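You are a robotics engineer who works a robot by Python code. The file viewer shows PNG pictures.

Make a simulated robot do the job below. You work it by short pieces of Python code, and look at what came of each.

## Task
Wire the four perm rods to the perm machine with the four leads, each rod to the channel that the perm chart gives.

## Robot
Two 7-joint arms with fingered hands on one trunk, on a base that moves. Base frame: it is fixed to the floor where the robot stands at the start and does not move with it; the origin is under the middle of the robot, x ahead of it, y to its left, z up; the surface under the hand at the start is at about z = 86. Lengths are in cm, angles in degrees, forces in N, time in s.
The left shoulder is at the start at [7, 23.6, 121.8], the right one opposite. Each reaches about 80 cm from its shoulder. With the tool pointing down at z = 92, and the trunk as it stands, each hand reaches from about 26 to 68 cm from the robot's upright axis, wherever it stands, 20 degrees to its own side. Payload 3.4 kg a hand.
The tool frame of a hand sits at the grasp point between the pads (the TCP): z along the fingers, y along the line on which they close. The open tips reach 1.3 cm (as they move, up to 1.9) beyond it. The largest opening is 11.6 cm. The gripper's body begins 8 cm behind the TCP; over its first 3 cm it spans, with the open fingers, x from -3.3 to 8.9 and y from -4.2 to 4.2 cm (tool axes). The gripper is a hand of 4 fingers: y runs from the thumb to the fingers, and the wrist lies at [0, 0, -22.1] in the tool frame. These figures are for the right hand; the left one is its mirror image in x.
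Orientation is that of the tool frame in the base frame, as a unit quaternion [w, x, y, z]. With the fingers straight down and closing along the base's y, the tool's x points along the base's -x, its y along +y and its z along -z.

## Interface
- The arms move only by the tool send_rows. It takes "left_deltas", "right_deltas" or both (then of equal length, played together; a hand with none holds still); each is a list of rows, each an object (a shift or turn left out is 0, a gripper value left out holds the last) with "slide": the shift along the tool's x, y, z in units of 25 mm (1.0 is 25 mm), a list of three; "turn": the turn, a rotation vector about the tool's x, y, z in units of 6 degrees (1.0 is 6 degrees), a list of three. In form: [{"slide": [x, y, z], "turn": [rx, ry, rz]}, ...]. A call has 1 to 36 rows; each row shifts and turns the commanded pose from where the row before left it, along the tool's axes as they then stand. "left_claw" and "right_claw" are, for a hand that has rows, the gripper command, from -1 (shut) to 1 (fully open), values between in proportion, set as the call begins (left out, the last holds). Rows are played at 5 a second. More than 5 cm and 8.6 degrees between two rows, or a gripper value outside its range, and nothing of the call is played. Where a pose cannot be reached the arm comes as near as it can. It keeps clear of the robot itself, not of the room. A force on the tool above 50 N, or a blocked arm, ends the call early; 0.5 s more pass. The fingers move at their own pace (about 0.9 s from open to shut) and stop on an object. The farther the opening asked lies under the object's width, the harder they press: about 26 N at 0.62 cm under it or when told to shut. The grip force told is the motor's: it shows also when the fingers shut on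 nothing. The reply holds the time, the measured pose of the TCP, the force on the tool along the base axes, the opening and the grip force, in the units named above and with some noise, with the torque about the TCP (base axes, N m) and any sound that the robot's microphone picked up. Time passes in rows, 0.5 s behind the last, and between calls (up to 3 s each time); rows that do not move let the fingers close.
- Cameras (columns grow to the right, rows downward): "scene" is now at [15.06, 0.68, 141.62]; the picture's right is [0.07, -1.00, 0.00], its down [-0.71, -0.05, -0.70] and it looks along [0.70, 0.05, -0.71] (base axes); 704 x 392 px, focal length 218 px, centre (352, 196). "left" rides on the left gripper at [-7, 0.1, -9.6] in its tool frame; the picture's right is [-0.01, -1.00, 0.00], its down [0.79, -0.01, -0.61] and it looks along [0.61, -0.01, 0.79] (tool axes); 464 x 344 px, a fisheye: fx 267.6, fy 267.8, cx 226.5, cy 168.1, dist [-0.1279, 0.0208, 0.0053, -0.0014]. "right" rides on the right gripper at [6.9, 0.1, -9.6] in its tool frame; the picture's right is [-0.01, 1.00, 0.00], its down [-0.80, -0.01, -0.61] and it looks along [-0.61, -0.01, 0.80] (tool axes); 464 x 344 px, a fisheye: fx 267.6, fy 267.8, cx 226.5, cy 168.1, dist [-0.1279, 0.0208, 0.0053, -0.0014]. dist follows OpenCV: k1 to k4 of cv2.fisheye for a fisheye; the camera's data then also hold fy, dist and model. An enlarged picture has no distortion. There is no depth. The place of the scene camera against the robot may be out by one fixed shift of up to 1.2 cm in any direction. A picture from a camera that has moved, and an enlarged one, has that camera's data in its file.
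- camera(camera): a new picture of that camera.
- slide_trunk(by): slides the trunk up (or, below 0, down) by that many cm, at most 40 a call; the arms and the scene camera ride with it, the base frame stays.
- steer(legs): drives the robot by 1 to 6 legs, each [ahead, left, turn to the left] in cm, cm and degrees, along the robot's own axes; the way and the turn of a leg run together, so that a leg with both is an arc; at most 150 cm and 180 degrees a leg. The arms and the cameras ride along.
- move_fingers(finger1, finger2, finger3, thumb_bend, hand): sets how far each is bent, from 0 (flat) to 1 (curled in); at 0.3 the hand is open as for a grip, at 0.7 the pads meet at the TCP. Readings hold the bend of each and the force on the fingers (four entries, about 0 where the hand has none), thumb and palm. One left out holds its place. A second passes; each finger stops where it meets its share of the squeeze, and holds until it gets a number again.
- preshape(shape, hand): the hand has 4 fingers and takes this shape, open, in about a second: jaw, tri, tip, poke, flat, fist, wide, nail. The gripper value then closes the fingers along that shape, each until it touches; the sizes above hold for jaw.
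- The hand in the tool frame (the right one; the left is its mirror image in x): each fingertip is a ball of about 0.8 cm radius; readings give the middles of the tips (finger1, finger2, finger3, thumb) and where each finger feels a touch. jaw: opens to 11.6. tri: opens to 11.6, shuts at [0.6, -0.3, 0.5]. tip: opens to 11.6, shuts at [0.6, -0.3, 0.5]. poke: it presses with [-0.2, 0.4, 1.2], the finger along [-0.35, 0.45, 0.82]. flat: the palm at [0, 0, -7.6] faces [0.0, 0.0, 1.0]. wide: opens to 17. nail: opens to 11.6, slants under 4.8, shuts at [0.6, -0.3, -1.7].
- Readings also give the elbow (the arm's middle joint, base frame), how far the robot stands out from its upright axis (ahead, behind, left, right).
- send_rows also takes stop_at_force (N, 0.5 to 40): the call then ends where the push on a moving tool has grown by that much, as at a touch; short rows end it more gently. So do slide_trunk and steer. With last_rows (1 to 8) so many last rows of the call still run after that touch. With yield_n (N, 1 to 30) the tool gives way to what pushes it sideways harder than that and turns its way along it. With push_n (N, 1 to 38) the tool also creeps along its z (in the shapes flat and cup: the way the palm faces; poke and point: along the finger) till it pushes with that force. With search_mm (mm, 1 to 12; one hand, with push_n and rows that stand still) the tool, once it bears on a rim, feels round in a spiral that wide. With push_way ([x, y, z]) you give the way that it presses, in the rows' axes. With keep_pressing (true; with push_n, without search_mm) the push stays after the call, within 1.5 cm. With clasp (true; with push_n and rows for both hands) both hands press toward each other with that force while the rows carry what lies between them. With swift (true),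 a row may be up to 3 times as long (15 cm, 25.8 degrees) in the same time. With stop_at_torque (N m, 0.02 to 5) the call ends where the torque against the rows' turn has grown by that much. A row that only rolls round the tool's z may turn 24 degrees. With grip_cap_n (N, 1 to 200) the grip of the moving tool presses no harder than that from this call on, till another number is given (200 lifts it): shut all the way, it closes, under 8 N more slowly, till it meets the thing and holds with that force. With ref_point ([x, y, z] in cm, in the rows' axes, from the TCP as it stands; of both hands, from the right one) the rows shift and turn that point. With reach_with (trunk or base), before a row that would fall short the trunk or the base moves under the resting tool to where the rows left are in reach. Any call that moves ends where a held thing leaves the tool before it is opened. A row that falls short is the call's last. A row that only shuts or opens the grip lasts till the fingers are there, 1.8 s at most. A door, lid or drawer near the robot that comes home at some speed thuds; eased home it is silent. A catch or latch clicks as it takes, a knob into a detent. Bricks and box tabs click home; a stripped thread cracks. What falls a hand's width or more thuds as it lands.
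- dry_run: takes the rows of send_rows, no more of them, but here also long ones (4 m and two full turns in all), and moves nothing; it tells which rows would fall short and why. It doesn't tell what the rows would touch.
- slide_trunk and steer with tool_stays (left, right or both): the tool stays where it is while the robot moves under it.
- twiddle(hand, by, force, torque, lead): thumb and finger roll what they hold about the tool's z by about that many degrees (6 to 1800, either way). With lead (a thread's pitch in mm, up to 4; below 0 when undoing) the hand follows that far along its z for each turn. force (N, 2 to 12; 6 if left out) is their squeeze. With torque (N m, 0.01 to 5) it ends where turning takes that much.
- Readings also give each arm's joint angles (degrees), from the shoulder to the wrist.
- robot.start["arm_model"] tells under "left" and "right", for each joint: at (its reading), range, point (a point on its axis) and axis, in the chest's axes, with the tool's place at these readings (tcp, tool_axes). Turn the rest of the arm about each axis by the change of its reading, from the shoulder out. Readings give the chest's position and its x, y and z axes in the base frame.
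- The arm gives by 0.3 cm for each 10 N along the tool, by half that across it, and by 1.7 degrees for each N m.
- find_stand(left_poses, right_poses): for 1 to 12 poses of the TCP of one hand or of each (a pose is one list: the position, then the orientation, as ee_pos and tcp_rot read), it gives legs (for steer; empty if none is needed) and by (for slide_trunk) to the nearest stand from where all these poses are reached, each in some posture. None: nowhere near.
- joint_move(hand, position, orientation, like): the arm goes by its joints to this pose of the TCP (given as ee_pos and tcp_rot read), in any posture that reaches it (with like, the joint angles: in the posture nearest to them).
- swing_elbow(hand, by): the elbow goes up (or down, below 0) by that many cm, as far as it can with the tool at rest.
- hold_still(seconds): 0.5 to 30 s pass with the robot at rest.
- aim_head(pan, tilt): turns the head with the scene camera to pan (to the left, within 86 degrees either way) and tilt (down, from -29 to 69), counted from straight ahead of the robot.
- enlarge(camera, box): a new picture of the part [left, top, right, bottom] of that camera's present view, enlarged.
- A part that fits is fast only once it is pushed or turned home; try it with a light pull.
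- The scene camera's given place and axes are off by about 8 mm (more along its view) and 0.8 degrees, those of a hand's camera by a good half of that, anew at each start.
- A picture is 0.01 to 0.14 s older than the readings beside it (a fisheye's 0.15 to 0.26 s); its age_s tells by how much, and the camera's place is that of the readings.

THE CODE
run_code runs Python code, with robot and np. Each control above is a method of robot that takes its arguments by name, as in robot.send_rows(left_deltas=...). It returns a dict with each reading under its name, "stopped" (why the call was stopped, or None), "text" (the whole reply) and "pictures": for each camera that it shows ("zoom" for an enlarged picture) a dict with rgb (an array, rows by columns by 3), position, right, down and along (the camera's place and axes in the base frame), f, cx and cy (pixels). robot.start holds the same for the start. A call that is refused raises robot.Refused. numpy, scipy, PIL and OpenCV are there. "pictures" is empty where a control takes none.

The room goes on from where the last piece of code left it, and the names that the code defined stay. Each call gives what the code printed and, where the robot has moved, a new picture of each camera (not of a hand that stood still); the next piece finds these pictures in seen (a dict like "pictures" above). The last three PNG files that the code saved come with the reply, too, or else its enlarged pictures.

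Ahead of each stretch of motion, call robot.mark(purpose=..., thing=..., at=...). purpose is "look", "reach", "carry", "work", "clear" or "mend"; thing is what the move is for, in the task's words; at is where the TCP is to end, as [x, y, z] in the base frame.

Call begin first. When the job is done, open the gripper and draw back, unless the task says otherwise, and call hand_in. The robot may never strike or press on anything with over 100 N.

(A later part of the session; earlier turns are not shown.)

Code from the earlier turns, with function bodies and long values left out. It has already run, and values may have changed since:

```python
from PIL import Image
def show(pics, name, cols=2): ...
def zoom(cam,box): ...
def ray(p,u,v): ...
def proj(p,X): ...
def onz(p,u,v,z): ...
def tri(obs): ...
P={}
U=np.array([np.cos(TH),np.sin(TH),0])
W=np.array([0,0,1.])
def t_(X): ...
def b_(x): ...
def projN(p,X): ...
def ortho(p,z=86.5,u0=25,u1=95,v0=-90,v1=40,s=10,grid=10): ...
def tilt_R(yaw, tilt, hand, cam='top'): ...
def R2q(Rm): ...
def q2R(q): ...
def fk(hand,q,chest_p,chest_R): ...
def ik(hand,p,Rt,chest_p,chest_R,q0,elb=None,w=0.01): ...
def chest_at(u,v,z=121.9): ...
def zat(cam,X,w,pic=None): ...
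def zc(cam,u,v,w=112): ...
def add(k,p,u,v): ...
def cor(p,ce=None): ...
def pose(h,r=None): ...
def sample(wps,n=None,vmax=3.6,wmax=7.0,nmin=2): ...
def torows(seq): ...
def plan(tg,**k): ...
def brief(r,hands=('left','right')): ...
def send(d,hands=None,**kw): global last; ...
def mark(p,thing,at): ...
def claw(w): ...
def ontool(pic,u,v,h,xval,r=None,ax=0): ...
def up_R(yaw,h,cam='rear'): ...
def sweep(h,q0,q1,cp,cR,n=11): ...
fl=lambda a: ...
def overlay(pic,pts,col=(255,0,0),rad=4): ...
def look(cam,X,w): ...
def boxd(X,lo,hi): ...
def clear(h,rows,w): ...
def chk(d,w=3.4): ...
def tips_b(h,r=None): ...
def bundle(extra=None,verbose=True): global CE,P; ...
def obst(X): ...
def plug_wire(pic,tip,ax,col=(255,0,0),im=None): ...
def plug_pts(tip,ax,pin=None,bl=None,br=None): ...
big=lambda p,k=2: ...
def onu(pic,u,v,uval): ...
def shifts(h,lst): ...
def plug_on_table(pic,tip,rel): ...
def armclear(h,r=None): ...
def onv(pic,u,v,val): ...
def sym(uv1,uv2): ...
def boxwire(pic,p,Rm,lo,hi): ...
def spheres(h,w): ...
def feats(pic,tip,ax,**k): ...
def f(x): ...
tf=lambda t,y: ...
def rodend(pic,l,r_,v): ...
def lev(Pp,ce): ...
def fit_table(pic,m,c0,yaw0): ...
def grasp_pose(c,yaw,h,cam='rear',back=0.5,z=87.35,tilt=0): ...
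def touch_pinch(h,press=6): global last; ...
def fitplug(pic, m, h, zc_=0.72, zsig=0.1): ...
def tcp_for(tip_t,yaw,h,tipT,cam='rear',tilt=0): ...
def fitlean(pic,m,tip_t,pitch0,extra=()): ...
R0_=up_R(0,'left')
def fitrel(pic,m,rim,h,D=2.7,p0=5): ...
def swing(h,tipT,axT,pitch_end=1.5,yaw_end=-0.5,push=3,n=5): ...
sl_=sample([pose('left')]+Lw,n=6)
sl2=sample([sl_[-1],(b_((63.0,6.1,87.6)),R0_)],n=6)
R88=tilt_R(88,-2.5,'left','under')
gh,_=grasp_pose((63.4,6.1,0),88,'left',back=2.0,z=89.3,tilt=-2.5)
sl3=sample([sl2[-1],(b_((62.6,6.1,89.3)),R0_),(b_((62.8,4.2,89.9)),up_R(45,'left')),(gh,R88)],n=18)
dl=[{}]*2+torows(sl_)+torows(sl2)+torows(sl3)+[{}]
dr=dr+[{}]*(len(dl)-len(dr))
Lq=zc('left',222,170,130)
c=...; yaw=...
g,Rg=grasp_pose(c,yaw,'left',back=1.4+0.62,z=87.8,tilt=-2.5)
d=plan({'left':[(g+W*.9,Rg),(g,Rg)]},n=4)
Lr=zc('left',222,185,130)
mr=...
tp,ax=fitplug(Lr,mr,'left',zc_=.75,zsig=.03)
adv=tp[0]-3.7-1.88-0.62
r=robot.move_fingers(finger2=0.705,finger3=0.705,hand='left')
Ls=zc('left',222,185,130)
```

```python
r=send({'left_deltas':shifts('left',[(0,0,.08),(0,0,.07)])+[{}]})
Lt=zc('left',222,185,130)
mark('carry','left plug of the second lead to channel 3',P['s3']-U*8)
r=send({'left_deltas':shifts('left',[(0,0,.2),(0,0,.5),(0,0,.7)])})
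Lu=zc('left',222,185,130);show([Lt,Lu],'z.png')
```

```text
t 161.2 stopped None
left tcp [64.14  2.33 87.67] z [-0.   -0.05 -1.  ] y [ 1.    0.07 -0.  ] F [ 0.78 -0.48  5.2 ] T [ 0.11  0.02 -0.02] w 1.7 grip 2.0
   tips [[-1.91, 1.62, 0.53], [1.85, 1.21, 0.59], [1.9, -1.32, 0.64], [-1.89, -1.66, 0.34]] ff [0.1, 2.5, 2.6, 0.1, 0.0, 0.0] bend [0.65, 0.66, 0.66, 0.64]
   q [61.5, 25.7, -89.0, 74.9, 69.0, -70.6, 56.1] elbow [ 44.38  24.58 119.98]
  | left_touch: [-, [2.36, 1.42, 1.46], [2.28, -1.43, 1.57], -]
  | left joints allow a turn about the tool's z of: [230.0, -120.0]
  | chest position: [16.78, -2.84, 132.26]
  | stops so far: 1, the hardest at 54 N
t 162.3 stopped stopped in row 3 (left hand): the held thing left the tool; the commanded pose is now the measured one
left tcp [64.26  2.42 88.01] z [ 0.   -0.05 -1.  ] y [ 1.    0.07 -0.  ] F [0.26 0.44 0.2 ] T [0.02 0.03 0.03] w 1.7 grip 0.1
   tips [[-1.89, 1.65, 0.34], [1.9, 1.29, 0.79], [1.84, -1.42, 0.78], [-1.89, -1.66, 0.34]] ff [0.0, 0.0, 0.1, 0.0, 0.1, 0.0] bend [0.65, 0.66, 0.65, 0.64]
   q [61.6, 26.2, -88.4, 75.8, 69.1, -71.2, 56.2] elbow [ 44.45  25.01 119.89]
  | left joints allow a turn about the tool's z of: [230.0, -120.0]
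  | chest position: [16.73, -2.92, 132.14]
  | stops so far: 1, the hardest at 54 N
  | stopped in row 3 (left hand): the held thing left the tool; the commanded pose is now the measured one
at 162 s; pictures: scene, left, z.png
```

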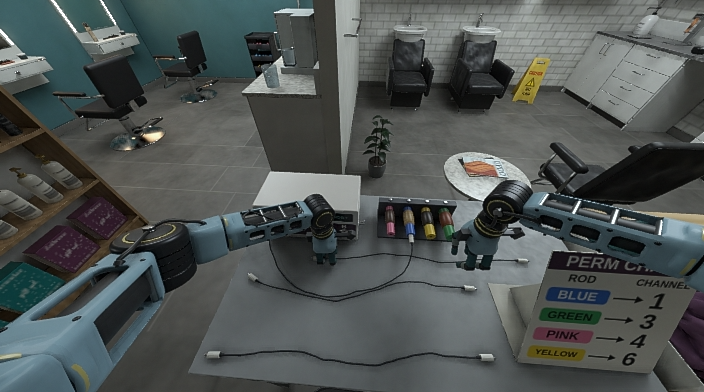

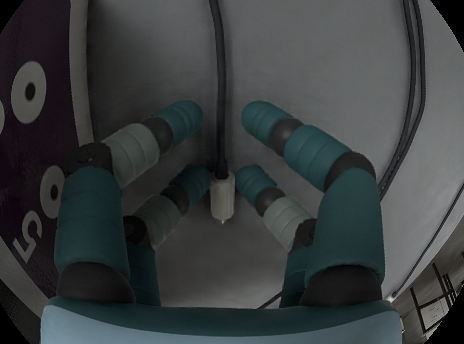

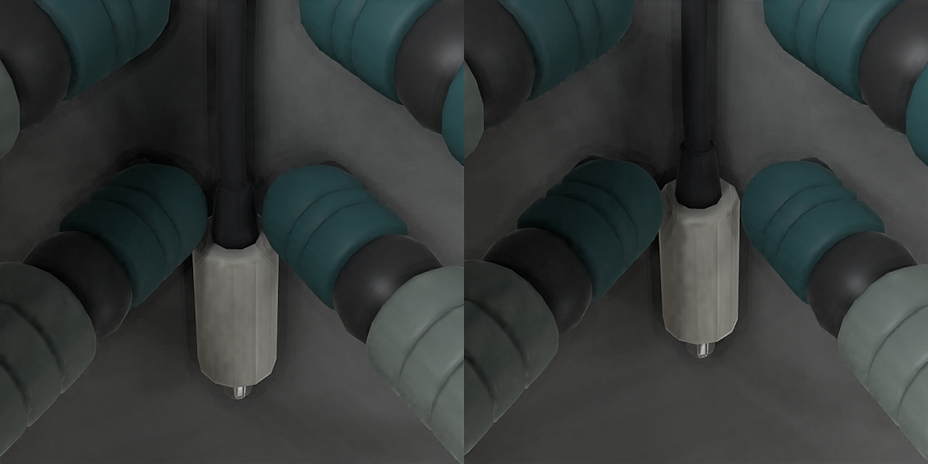

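```python
mark('mend','left plug of the second lead',pose('left')[0]-W*.45)
r=send({'left_deltas':[{}]+shifts('left',[(0,-.05,-.15)])+[{'slide':[0,0,0.05]}]*7+[{'slide':[0,0,-0.035]}]},left_claw=claw(1.7),stop_at_force=2.5,last_rows=1)
Lv=zc('left',222,185,130)
r=robot.move_fingers(finger2=0.725,finger3=0.725,hand='left');last=r;brief(r,['left'])
Lw=zc('left',222,185,130);show([Lv,Lw],'z.png')
```

```text
t 165.1 stopped None
left tcp [64.14  2.4  87.52] z [-0.   -0.05 -1.  ] y [ 1.    0.07 -0.  ] F [0.64 0.31 0.5 ] T [0.   0.01 0.02] w 1.75 grip 0.1
   tips [[-1.89, 1.7, 0.48], [1.86, 1.66, 0.43], [1.87, -1.64, 0.42], [-1.89, -1.66, 0.34]] ff [0.0, 0.1, 0.0, 0.0, 0.0, 0.0] bend [0.64, 0.64, 0.64, 0.64]
   q [61.0, 25.8, -88.5, 75.1, 68.7, -70.6, 56.0] elbow [ 44.49  24.5  119.9 ]
  | left joints allow a turn about the tool's z of: [230.0, -120.0]
  | a touch in row 9; it went on from row 10
  | chest position: [16.71, -2.93, 132.14]
  | stops so far: 1, the hardest at 54 N
t 166.2 stopped None
left tcp [64.16  2.35 87.6 ] z [-0.   -0.05 -1.  ] y [ 1.    0.07 -0.01] F [-0.05 -1.04  1.9 ] T [ 0.03  0.03 -0.03] w 1.82 grip 6.2
   tips [[-1.89, 1.7, 0.48], [1.91, 0.79, 0.44], [1.95, -0.79, 0.38], [-1.89, -1.66, 0.34]] ff [0.0, 6.1, 6.3, 0.1, 0.0, 0.0] bend [0.64, 0.7, 0.7, 0.64]
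   q [61.1, 25.6, -88.4, 75.0, 68.7, -70.8, 56.1] elbow [ 44.46  24.67 119.83]
  | left_mean force: [-0.06, 0.03, 0.58]
  | left_touch: [-, [2.03, 0.31, 0.71], [2.02, -0.27, 0.78], -]
  | right_mean force: [0.28, -0.1, 0.03]
  | chest position: [16.7, -2.95, 132.14]
  | stops so far: 1, the hardest at 54 N
at 166 s; pictures: scene, left, z.png
```

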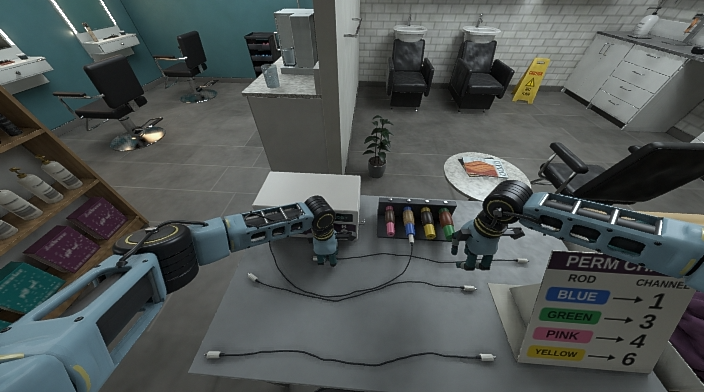

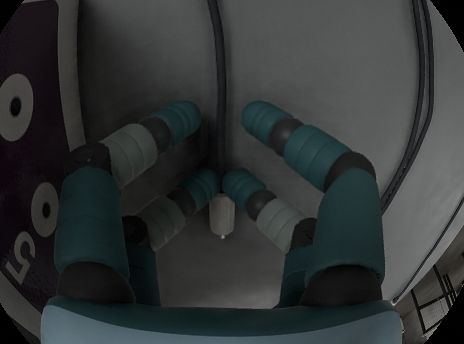

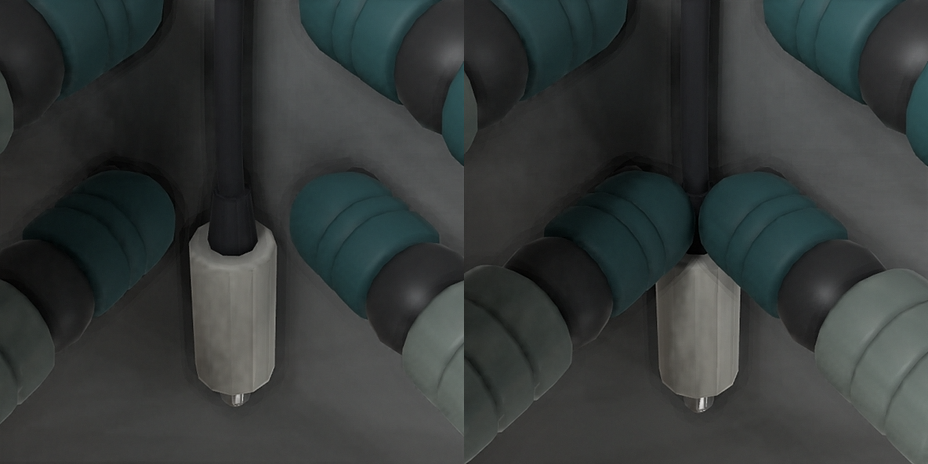

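```python
r=send({'left_deltas':[{'slide':[0,0,0.05]}]*3+[{}]},stop_at_force=12)
Lx=zc('left',222,185,130)
r=send({'left_deltas':shifts('left',[(0,0,.3),(0,0,.5),(0,0,.6)])+[{}]})
Ly=zc('left',222,185,130);show([Lx,Ly],'z.png')
```

```text
t 167.6 stopped None
left tcp [64.22  2.18 87.39] z [ 0.   -0.05 -1.  ] y [ 1.    0.07 -0.  ] F [ 0.94 -0.65  5.2 ] T [ 0.12 -0.02 -0.01] w 1.82 grip 9.5
   tips [[-1.89, 1.7, 0.48], [1.8, 0.75, 0.28], [1.93, -0.9, 0.27], [-1.89, -1.66, 0.34]] ff [0.0, 9.2, 8.0, 0.0, 0.0, 0.0] bend [0.64, 0.71, 0.71, 0.64]
   q [60.9, 25.2, -88.5, 74.3, 68.5, -70.6, 55.8] elbow [ 44.47  24.36 119.37]
  | left_touch: [-, [2.06, 0.27, 0.74], [1.94, -0.27, 0.53], -]
  | left joints allow a turn about the tool's z of: [230.0, -120.0]
  | chest position: [16.69, -2.79, 132.12]
  | stops so far: 1, the hardest at 54 N
t 168.7 stopped stopped in row 4 (left hand): the held thing left the tool; the commanded pose is now the measured one
left tcp [64.16  2.33 87.71] z [ 0.   -0.05 -1.  ] y [ 1.    0.07 -0.  ] F [-0.16 -0.16  0.9 ] T [ 0.02 -0.01  0.  ] w 1.82 grip 0.0
   tips [[-1.89, 1.7, 0.48], [1.95, 0.46, 0.34], [1.93, -0.47, 0.29], [-1.89, -1.66, 0.34]] ff [0.0, 0.0, 0.0, 0.1, 0.1, 0.1] bend [0.64, 0.72, 0.72, 0.64]
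   q [61.0, 25.8, -88.0, 75.2, 68.6, -71.0, 55.9] elbow [ 44.26  24.73 119.81]
  | left joints allow a turn about the tool's z of: [230.0, -120.0]
  | chest position: [16.73, -2.75, 132.12]
  | stops so far: 1, the hardest at 54 N
  | stopped in row 4 (left hand): the held thing left the tool; the commanded pose is now the measured one
at 169 s; pictures: scene, z.png
```

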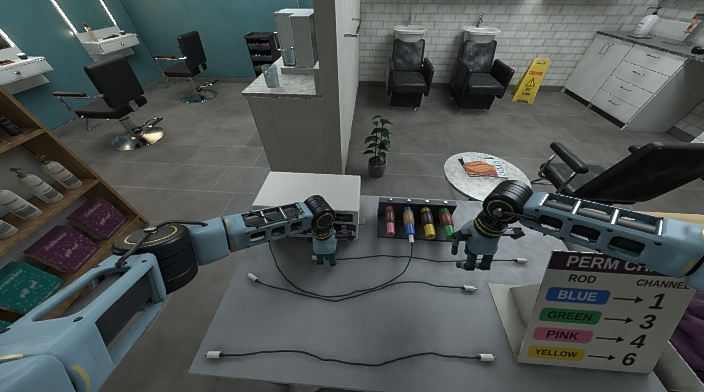

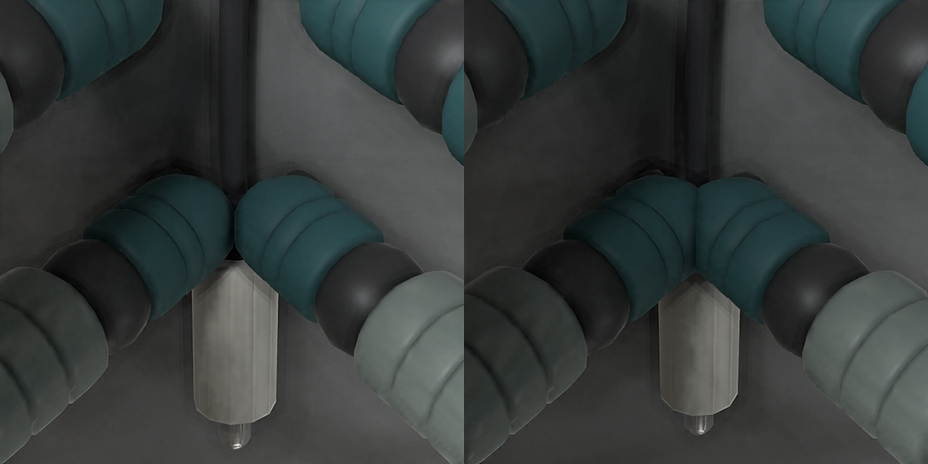

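```python
Ly=zc('left',222,185,130)
rows=[{}]*2+shifts('left',[(-.04,.6,.1),(-.05,.7,-.05)])+[{'slide':[0,0,0.05]}]*7+[{'slide':[0,0,-0.015]}]
r=send({'left_deltas':rows},left_claw=claw(2.3),stop_at_force=2.5,last_rows=1)
Lz=zc('left',222,185,130);show([big(Lz)],'z.png',cols=1)
```

```text
t 172.5 stopped None
left tcp [64.18  3.65 87.51] z [ 0.   -0.05 -1.  ] y [ 1.    0.07 -0.  ] F [-0.57 -0.12 -0.9 ] T [-0.01  0.   -0.04] w 2.35 grip 0.0
   tips [[-1.91, 2.02, 0.44], [1.87, 2.05, 0.56], [1.95, -2.02, 0.49], [-1.97, -2.08, 0.55]] ff [0.0, 0.0, 0.0, 0.1, 0.1, 0.1] bend [0.62, 0.62, 0.62, 0.62]
   q [60.5, 27.8, -87.7, 76.2, 68.5, -70.7, 55.0] elbow [ 43.73  25.77 119.92]
  | left joints allow a turn about the tool's z of: [230.0, -120.0]
  | a touch in row 10; it went on from row 12
  | chest position: [16.77, -2.75, 132.25]
  | stops so far: 1, the hardest at 54 N
at 173 s; pictures: scene, left, z.png
```

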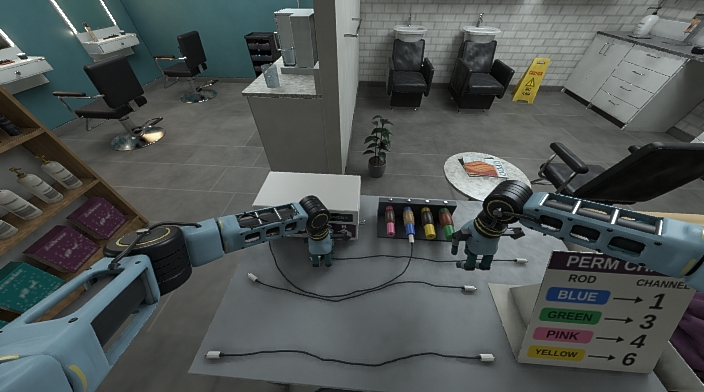

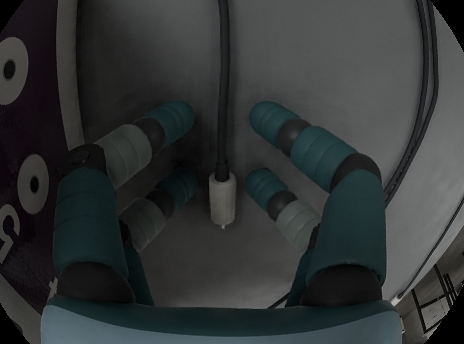

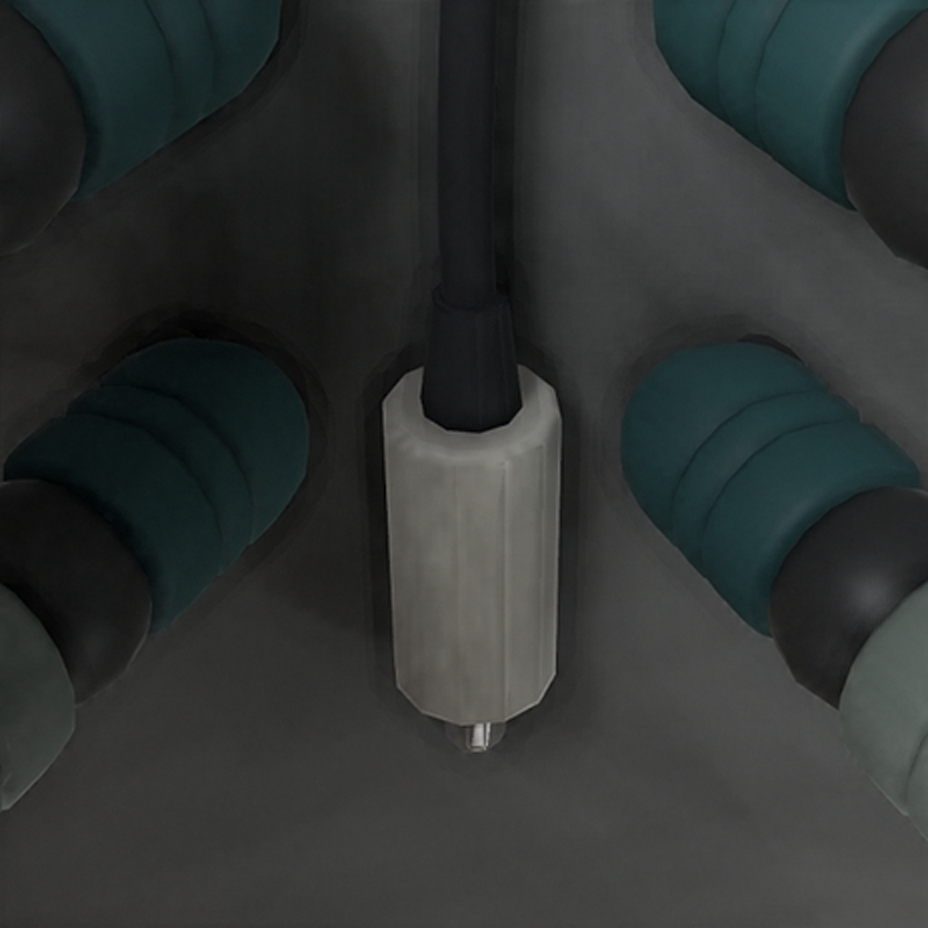

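```python
r=robot.send_rows(left_deltas=shifts('left',[(-.07,.5,0.02)]));last=r
r=robot.move_fingers(finger2=0.8,finger3=0.8,hand='left');last=r;brief(r,['left'])
La2=zc('left',222,185,130);show([big(La2)],'z.png',cols=1)
Zm=look('scene',b_((60,-12,86.7)),380)
Image.fromarray(ortho(cor(Zm),z=86.3,u0=45,u1=76,v0=-66,v1=32,s=14,grid=5)).save('z2.png')
```

```text
t 174.0 stopped None
left tcp [63.94  4.11 87.94] z [ 0.   -0.05 -1.  ] y [1.   0.07 0.  ] F [-0.6   0.42  4.7 ] T [ 0.12  0.03 -0.02] w 2.42 grip 9.0
   tips [[-1.91, 2.02, 0.44], [1.81, 0.64, 0.11], [1.9, -0.72, 0.13], [-1.97, -2.08, 0.55]] ff [0.0, 9.1, 9.3, 0.0, 0.0, 0.0] bend [0.62, 0.71, 0.71, 0.62]
   q [60.6, 28.8, -87.5, 77.3, 68.5, -71.0, 55.0] elbow [ 43.66  26.13 120.03]
  | left_mean force: [-0.13, 0.21, 1.79]
  | left_touch: [-, [1.88, 0.66, 0.72], [1.96, -0.48, 0.82], -]
  | right_mean force: [0.15, 0.05, -0.14]
  | chest position: [16.67, -2.9, 132.28]
  | stops so far: 1, the hardest at 54 N
Traceback (most recent call last):
  File "code107", line 6, in <module>
    Image.fromarray(ortho(cor(Zm),z=86.3,u0=45,u1=76,v0=-66,v1=32,s=14,grid=5)).save('z2.png')
                    ~~~~~^^^^^^^^^^^^^^^^^^^^^^^^^^^^^^^^^^^^^^^^^^^^^^^^^^^^^
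  File "code5", line 23, in ortho
    y=int((u1-u)*s);im[y,::4]=(255,255,0);cv2.putText(im,'%g'%u,(2,y-2),0,.4,(255,255,0))
                    ~~^^^^^^^
IndexError: index 434 is out of bounds for axis 0 with size 434
at 174 s; pictures: scene, left, z.png
```

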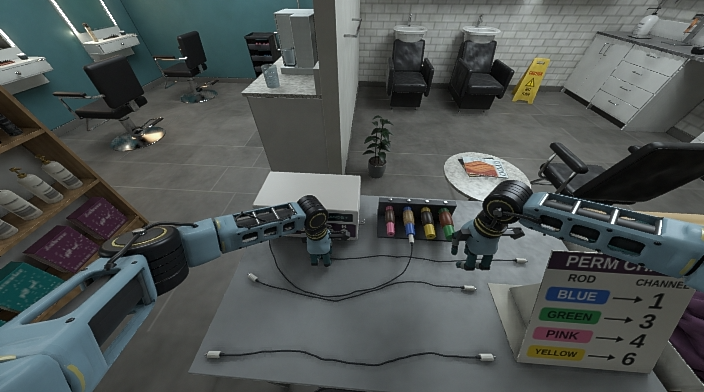

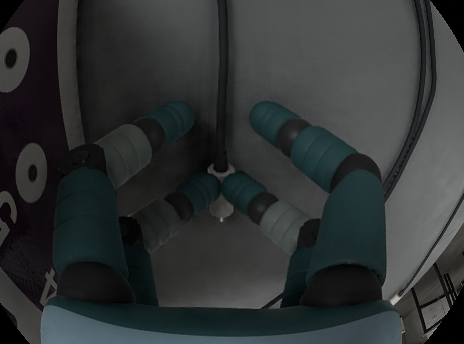

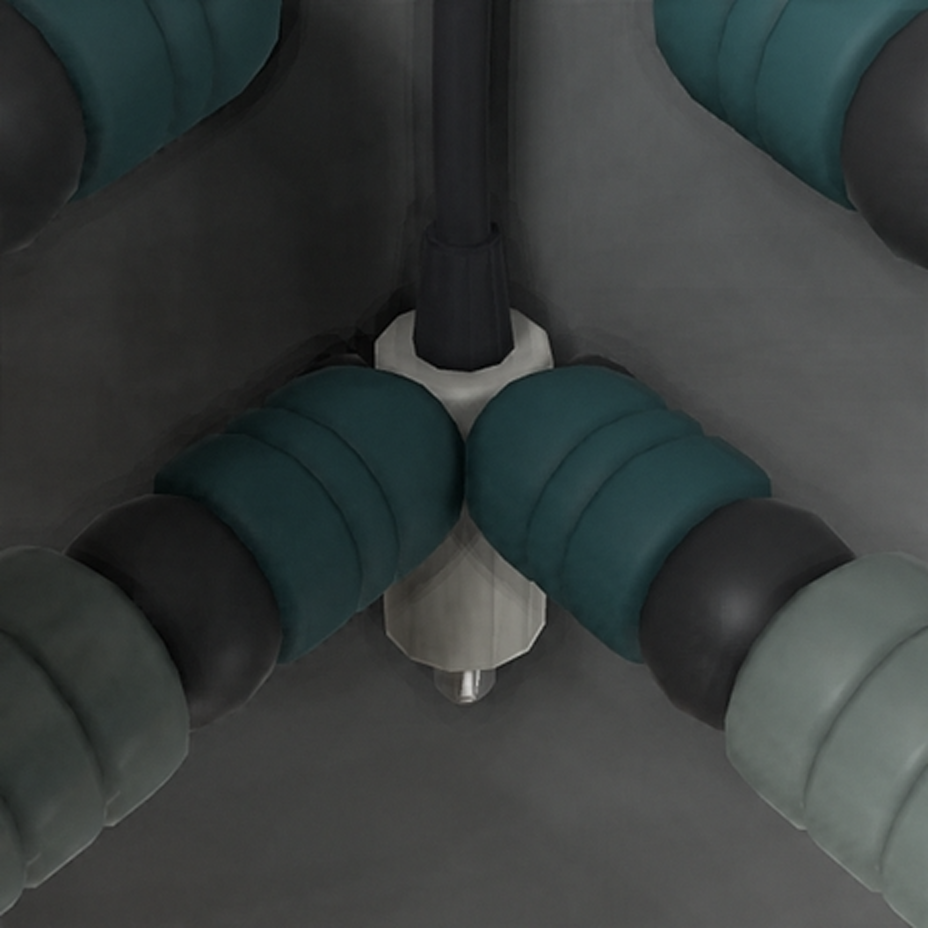

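```python
r=send({'left_deltas':[{}]*2+[{'slide':[0,0,0.06]}]*7},left_claw=claw(1.9),stop_at_force=4)
r=send({'left_deltas':[{}]*3},push_n=5)
Lb2=zc('left',222,185,130)
r=robot.move_fingers(finger2=0.72,finger3=0.72,hand='left');last=r;brief(r,['left'])
Lc2=zc('left',222,185,130);show([Lb2,Lc2],'z.png')
```

```text
t 175.7 stopped stopped in row 6 (left hand): the force on the tool changed by as much as was asked; the commanded pose now lies on the row's line, as far along as the tool got
left tcp [64.05  4.12 87.47] z [ 0.   -0.05 -1.  ] y [ 1.    0.07 -0.  ] F [ 0.22 -0.29 -0.3 ] T [0.03 0.01 0.02] w 1.97 grip 0.1
   tips [[-1.86, 1.83, 0.49], [1.85, 1.76, 0.46], [1.88, -1.67, 0.51], [-1.89, -1.82, 0.35]] ff [0.0, 0.0, 0.0, 0.0, 0.0, 0.1] bend [0.63, 0.64, 0.64, 0.63]
   q [60.3, 28.7, -87.5, 76.9, 68.4, -70.7, 54.7] elbow [ 43.82  25.96 119.6 ]
  | left joints allow a turn about the tool's z of: [230.0, -120.0]
  | chest position: [16.91, -2.79, 132.16]
  | stops so far: 1, the hardest at 54 N
  | stopped in row 6 (left hand): the force on the tool changed by as much as was asked; the commanded pose now lies on the row's line, as far along as the tool got
t 176.7 stopped None
left tcp [63.87  4.01 87.36] z [-0.   -0.04 -1.  ] y [ 1.    0.07 -0.01] F [0.42 0.6  6.1 ] T [ 0.13  0.01 -0.04] w 2.04 grip 0.1
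   tips [[-1.86, 1.83, 0.49], [1.85, 1.76, 0.46], [1.9, -1.69, 0.43], [-1.89, -1.82, 0.35]] ff [0.1, 3.9, 2.0, 0.1, 0.0, 0.0] bend [0.63, 0.64, 0.64, 0.63]
   q [60.2, 28.4, -87.5, 76.3, 68.3, -70.7, 54.6] elbow [ 43.9   25.81 119.5 ]
  | left_mean force: [0.16, 0.41, 4.23]
  | left_touch: [-, [2.31, 1.73, 1.36], [2.3, -1.87, 1.36], -]
  | right_mean force: [-0.06, -0.12, -0.27]
  | left joints allow a turn about the tool's z of: [230.0, -120.0]
  | chest position: [16.78, -2.89, 132.1]
  | stops so far: 1, the hardest at 54 N
t 177.6 stopped None
left tcp [63.96  4.12 87.49] z [ 0.   -0.04 -1.  ] y [ 1.    0.07 -0.  ] F [2.   0.26 8.  ] T [ 0.17 -0.02 -0.03] w 2.06 grip 5.3
   tips [[-1.86, 1.83, 0.49], [1.91, 1.33, 0.47], [1.9, -1.34, 0.48], [-1.89, -1.82, 0.35]] ff [0.1, 6.5, 4.1, 0.1, 0.1, 0.0] bend [0.63, 0.66, 0.66, 0.63]
   q [60.3, 28.4, -87.5, 76.6, 68.2, -70.7, 54.7] elbow [ 44.01  26.17 119.96]
  | left_mean force: [0.58, 0.69, 6.74]
  | left_touch: [-, [2.25, 1.13, 1.26], [2.11, -1.02, 1.02], -]
  | right_mean force: [-0.15, 0.24, 0.25]
  | chest position: [16.78, -2.88, 132.1]
  | stops so far: 1, the hardest at 54 N
at 178 s; pictures: scene, left, z.png
```

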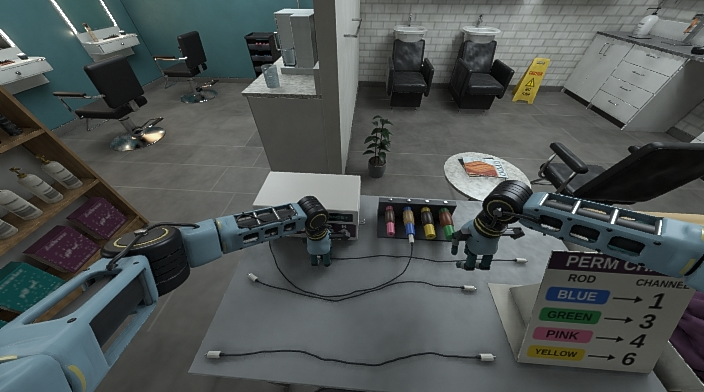

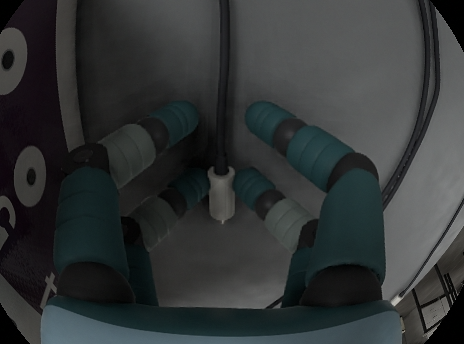

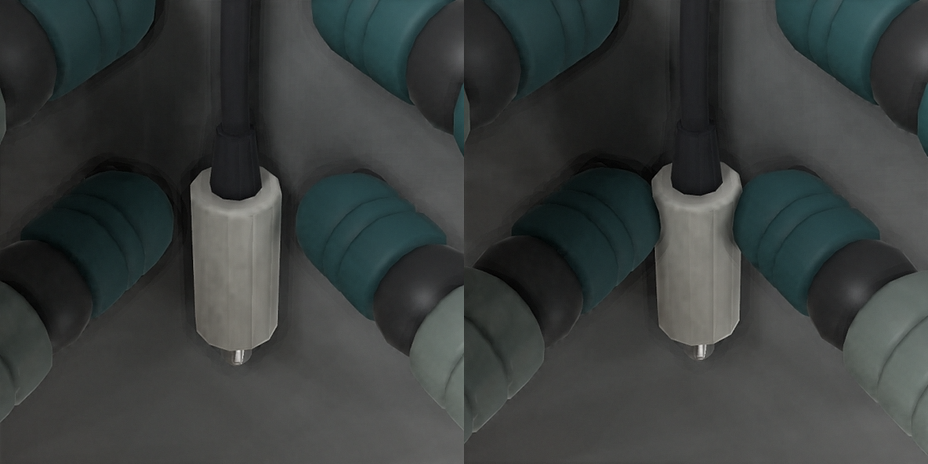

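```python
r=robot.send_rows(left_deltas=shifts('left',[(0,0,.15)]));last=r;brief(r,['left'])
r=robot.move_fingers(finger2=0.725,finger3=0.725,hand='left');last=r;brief(r,['left'])
Ld2=zc('left',222,185,130)
r=send({'left_deltas':shifts('left',[(0,0,.3),(0,0,.6),(0,0,.7)])+[{}]})
Le2=zc('left',222,185,130);show([Ld2,Le2],'z.png')
Image.fromarray(ortho(cor(Zm),z=86.3,u0=45.5,u1=76,v0=-66,v1=32,s=14,grid=5)).save('z2.png')
```

```text
t 178.4 stopped None
left tcp [64.05  4.16 87.65] z [ 0.   -0.04 -1.  ] y [ 1.    0.07 -0.  ] F [1.65 0.48 5.2 ] T [ 0.11 -0.07 -0.01] w 2.06 grip 4.4
   tips [[-1.86, 1.83, 0.49], [1.92, 1.42, 0.6], [1.9, -1.34, 0.48], [-1.89, -1.82, 0.35]] ff [0.1, 6.9, 1.7, 0.0, 0.1, 0.0] bend [0.63, 0.66, 0.67, 0.63]
   q [60.2, 28.6, -87.4, 76.9, 68.1, -70.8, 54.8] elbow [ 43.48  25.98 119.85]
  | left_touch: [-, [2.2, 1.27, 1.19], [1.95, -0.63, 0.74], -]
  | left joints allow a turn about the tool's z of: [230.0, -120.0]
  | chest position: [16.8, -2.86, 132.1]
  | stops so far: 1, the hardest at 54 N
t 179.4 stopped None
left tcp [64.05  4.15 87.65] z [ 0.   -0.04 -1.  ] y [ 1.    0.07 -0.  ] F [ 1.04 -0.36  5.6 ] T [ 0.15 -0.03 -0.01] w 2.06 grip 8.1
   tips [[-1.86, 1.83, 0.49], [1.89, 1.32, 0.58], [1.91, -1.25, 0.65], [-1.89, -1.82, 0.35]] ff [0.0, 9.7, 7.2, 0.0, 0.0, 0.0] bend [0.63, 0.67, 0.67, 0.63]
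   q [60.3, 28.6, -87.4, 76.9, 68.2, -70.8, 54.8] elbow [ 43.48  25.98 119.85]
  | left_mean force: [1.08, 0.67, 5.19]
  | left_touch: [-, [1.97, 0.89, 0.88], [1.99, -0.73, 0.72], -]
  | right_mean force: [0.12, -0.02, -0.01]
  | chest position: [16.81, -2.87, 132.1]
  | stops so far: 1, the hardest at 54 N
t 180.6 stopped None
left tcp [64.12  4.23 89.02] z [-0.   -0.05 -1.  ] y [ 1.    0.07 -0.  ] F [ 0.88 -0.2  -0.3 ] T [-0.02  0.02  0.01] w 2.06 grip 5.8
   tips [[-1.86, 1.83, 0.49], [1.95, 1.19, 0.6], [1.91, -1.25, 0.65], [-1.89, -1.82, 0.35]] ff [0.0, 5.7, 5.6, 0.0, 0.0, 0.1] bend [0.63, 0.67, 0.67, 0.63]
   q [61.2, 29.9, -86.6, 79.4, 68.8, -72.6, 55.4] elbow [ 43.69  26.46 120.41]
  | left_touch: [-, [1.89, 0.71, 0.81], [1.89, -0.74, 0.79], -]
  | left joints allow a turn about the tool's z of: [230.0, -120.0]
  | chest position: [16.74, -2.73, 132.24]
  | stops so far: 1, the hardest at 54 N
at 181 s; pictures: scene, left, z.png, z2.png
```

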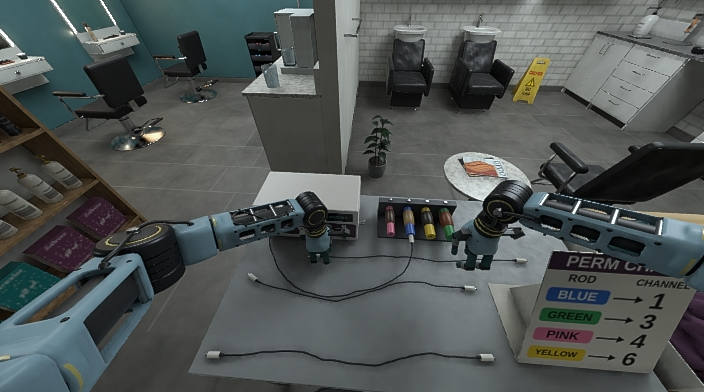

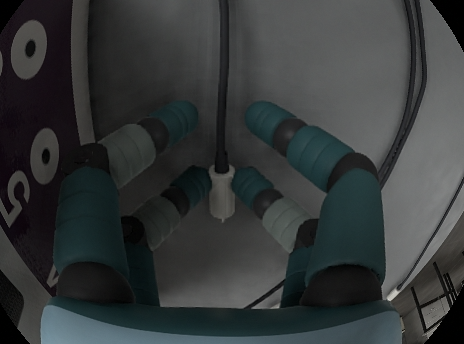

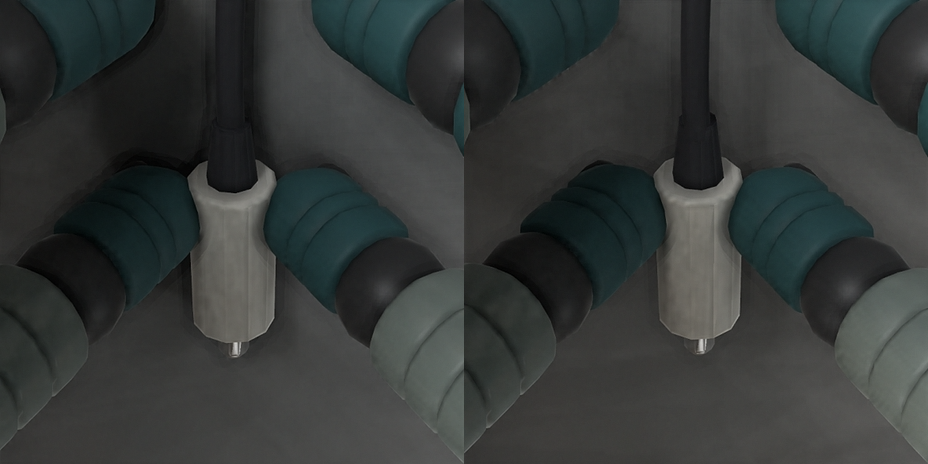

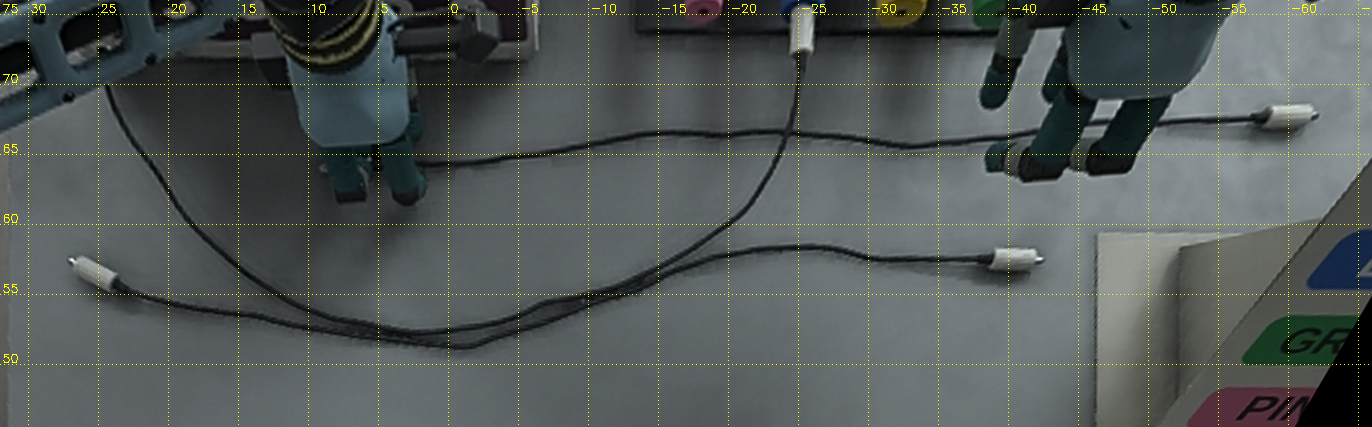

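```python
sc=robot.camera(camera='scene')['pictures']['scene'];sc['cam']='scene'
Image.fromarray(big(sc,2) if isinstance(big(sc,2),np.ndarray) else big(sc,2)['rgb']).save('a.png')
z1=zc('scene',270,170,230);z2=zc('scene',470,170,230)
show([z1,z2],'b.png',1)
l=robot.camera(camera='left')['pictures']['left'];r_=robot.camera(camera='right')['pictures']['right']
show([l,r_],'c.png')
```

```text
at 181 s; pictures: a.png, b.png, c.png
```

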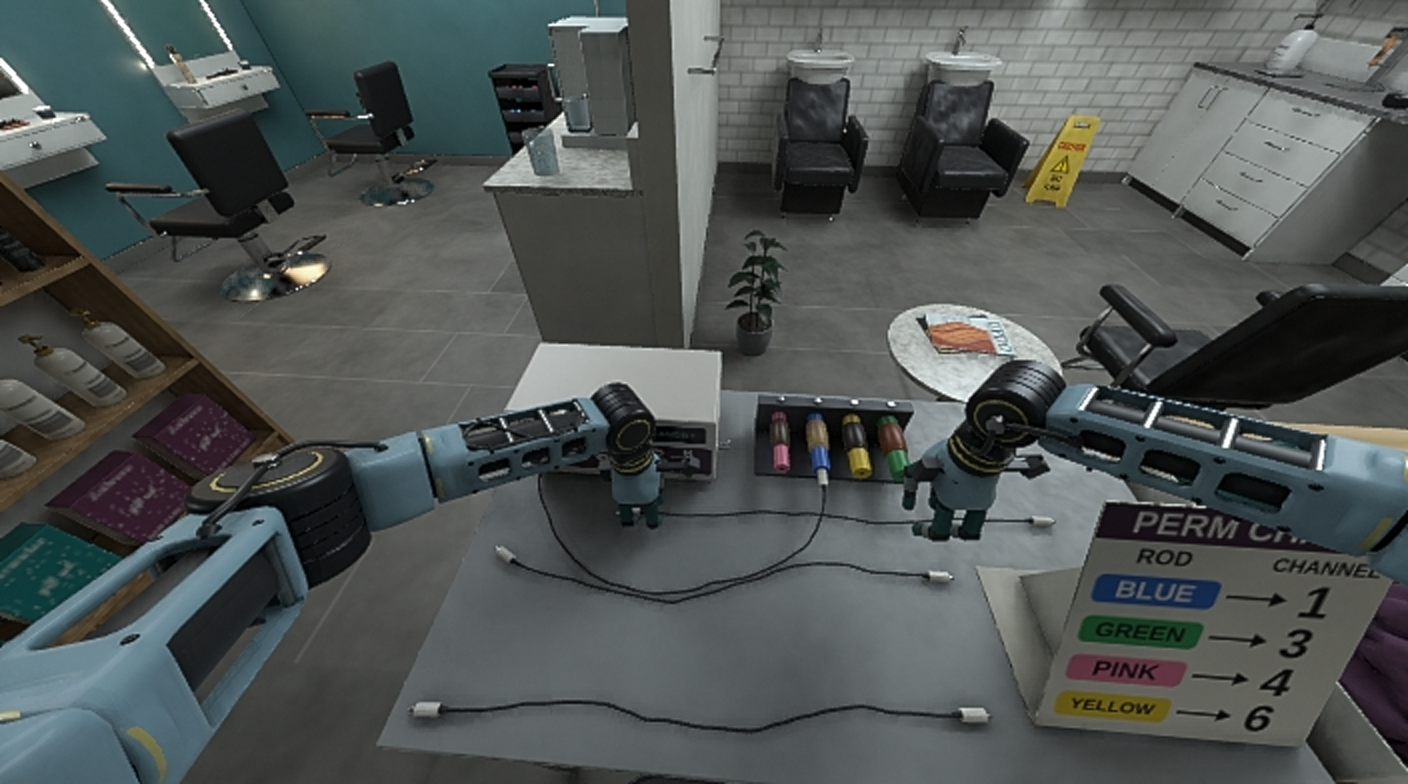

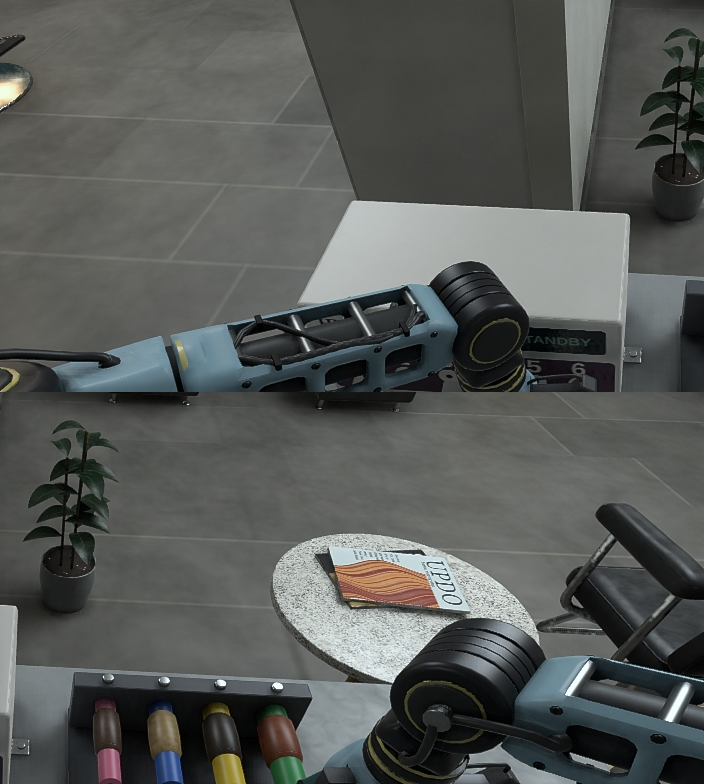

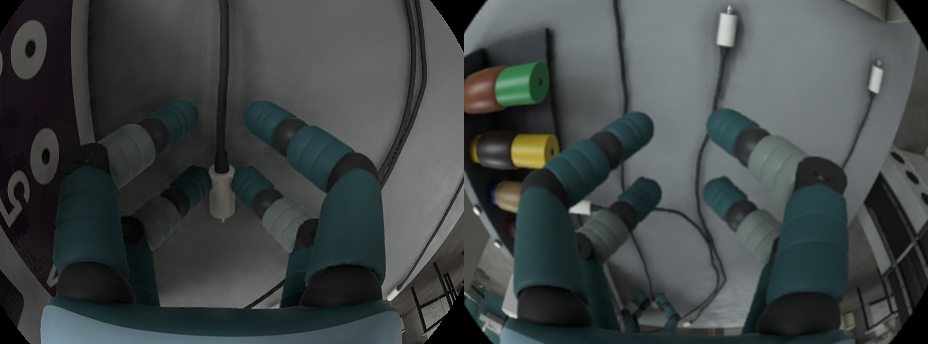

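```python
def pinchpose(pin_t,yaw,h,tilt=0):
    Rm=tilt_R(yaw,tilt,h,'under' if h=='left' else 'top');return b_(pin_t)-Rm@np.array([1.9,0,.8]),Rm
w=[pinchpose((62.3,10,91.3),92,'left',-2),pinchpose((57.5,19,93.6),86,'left',-1),pinchpose((55,24.5,94.2),72,'left',0)]
d=plan({'left':w},vmax=2.2,wmax=5)
chk(d,2.0)
o=ortho(cor(sc) if False else sc,s=9);Image.fromarray(o).save('a.png')
```

```text
left 14 rows; clearance {'machine': (1.0, 'knuckle', 0), 'table': (2.0, 'tip', 0)}
every row is in reach
at 181 s; pictures: scene, a.png
```

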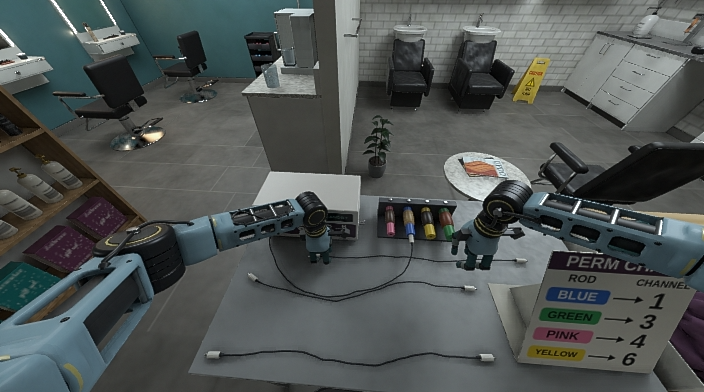

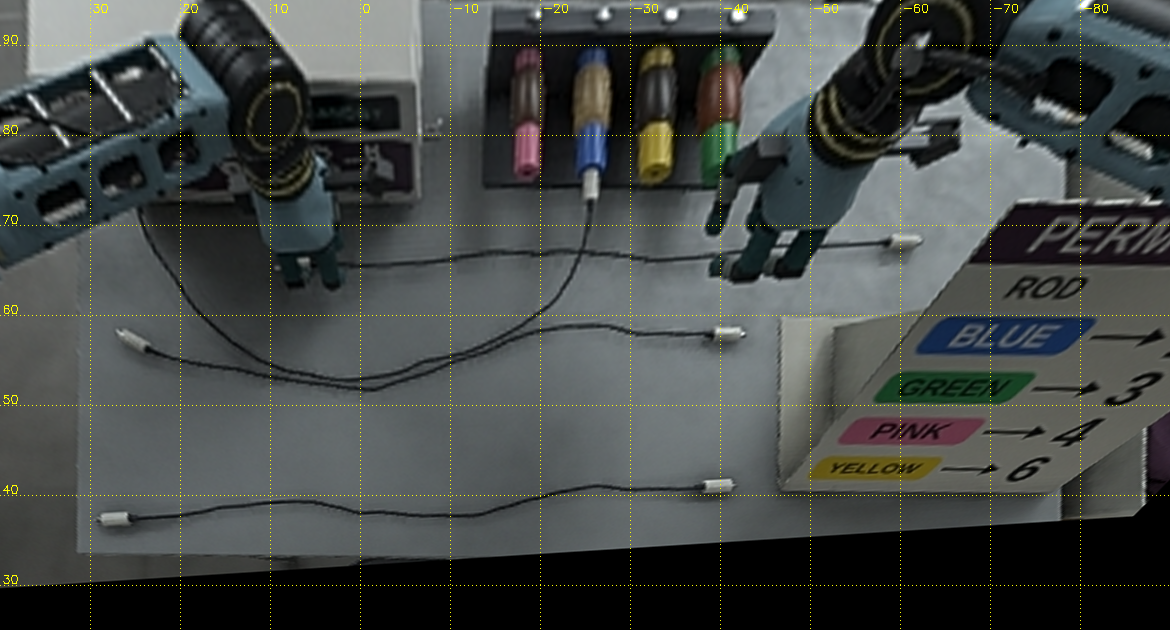

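```python
mark('carry','lead (machine plug) to channel 3',w[-1][0])
r=send(d)
sc=robot.camera(camera='scene')['pictures']['scene'];sc['cam']='scene'
Image.fromarray(ortho(cor(sc),s=9)).save('a.png')
La=zc('left',222,190,120)
show([La],'b.png',1)
```

```text
t 184.5 stopped None
left tcp [54.26 22.51 94.9 ] z [ 0.  0. -1.] y [ 0.95 -0.31  0.  ] F [ 0.22 -0.29  1.  ] T [-0.02 -0.   -0.01] w 2.06 grip 5.4
   tips [[-1.86, 1.83, 0.49], [1.95, 1.19, 0.6], [1.91, -1.25, 0.65], [-1.89, -1.82, 0.35]] ff [0.0, 5.6, 5.7, 0.0, 0.0, 0.0] bend [0.63, 0.67, 0.67, 0.63]
   q [61.1, 72.0, -85.8, 113.6, 71.7, -72.4, 26.1] elbow [ 31.71  40.57 127.23]
  | left_touch: [-, [1.94, 0.68, 0.81], [1.95, -0.68, 0.76], -]
  | left joints allow a turn about the tool's z of: [200.0, -140.0]
  | chest position: [16.66, -2.8, 132.34]
  | stops so far: 1, the hardest at 54 N
at 184 s; pictures: scene, left, a.png, b.png
```

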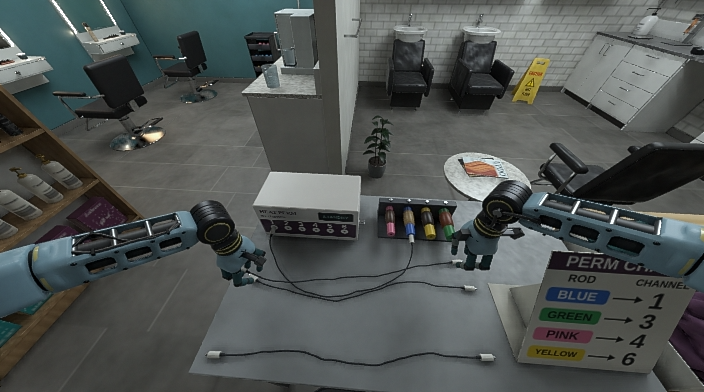

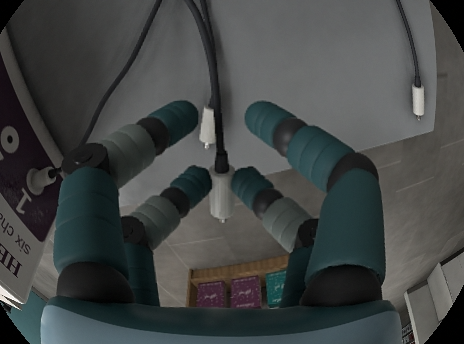

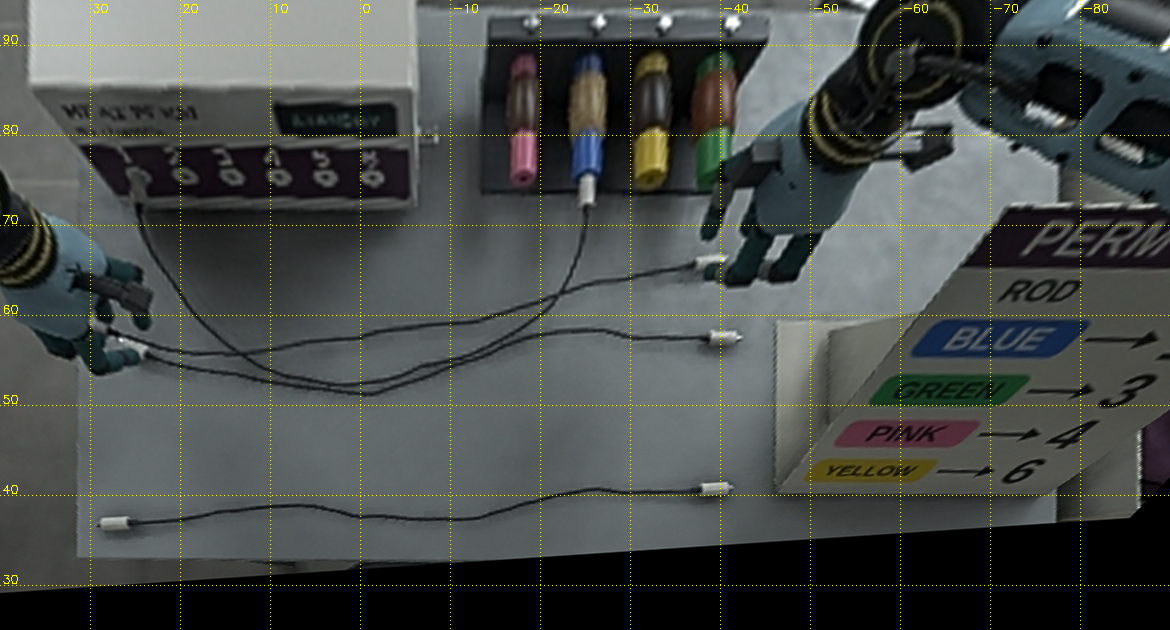

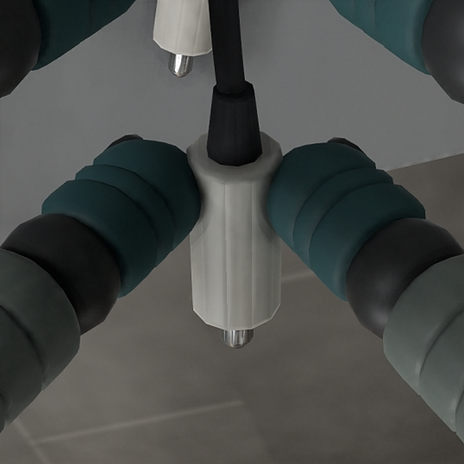

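```python
Rr=robot.camera(camera='right')['pictures']['right'];Rr['cam']='right'
Ra=look('right',b_((65.5,-38.7,86.7)),90)
show([big(Rr,2)],'a.png',1);show([Ra],'b.png',1)
```

```text
at 184 s; pictures: a.png, b.png
```

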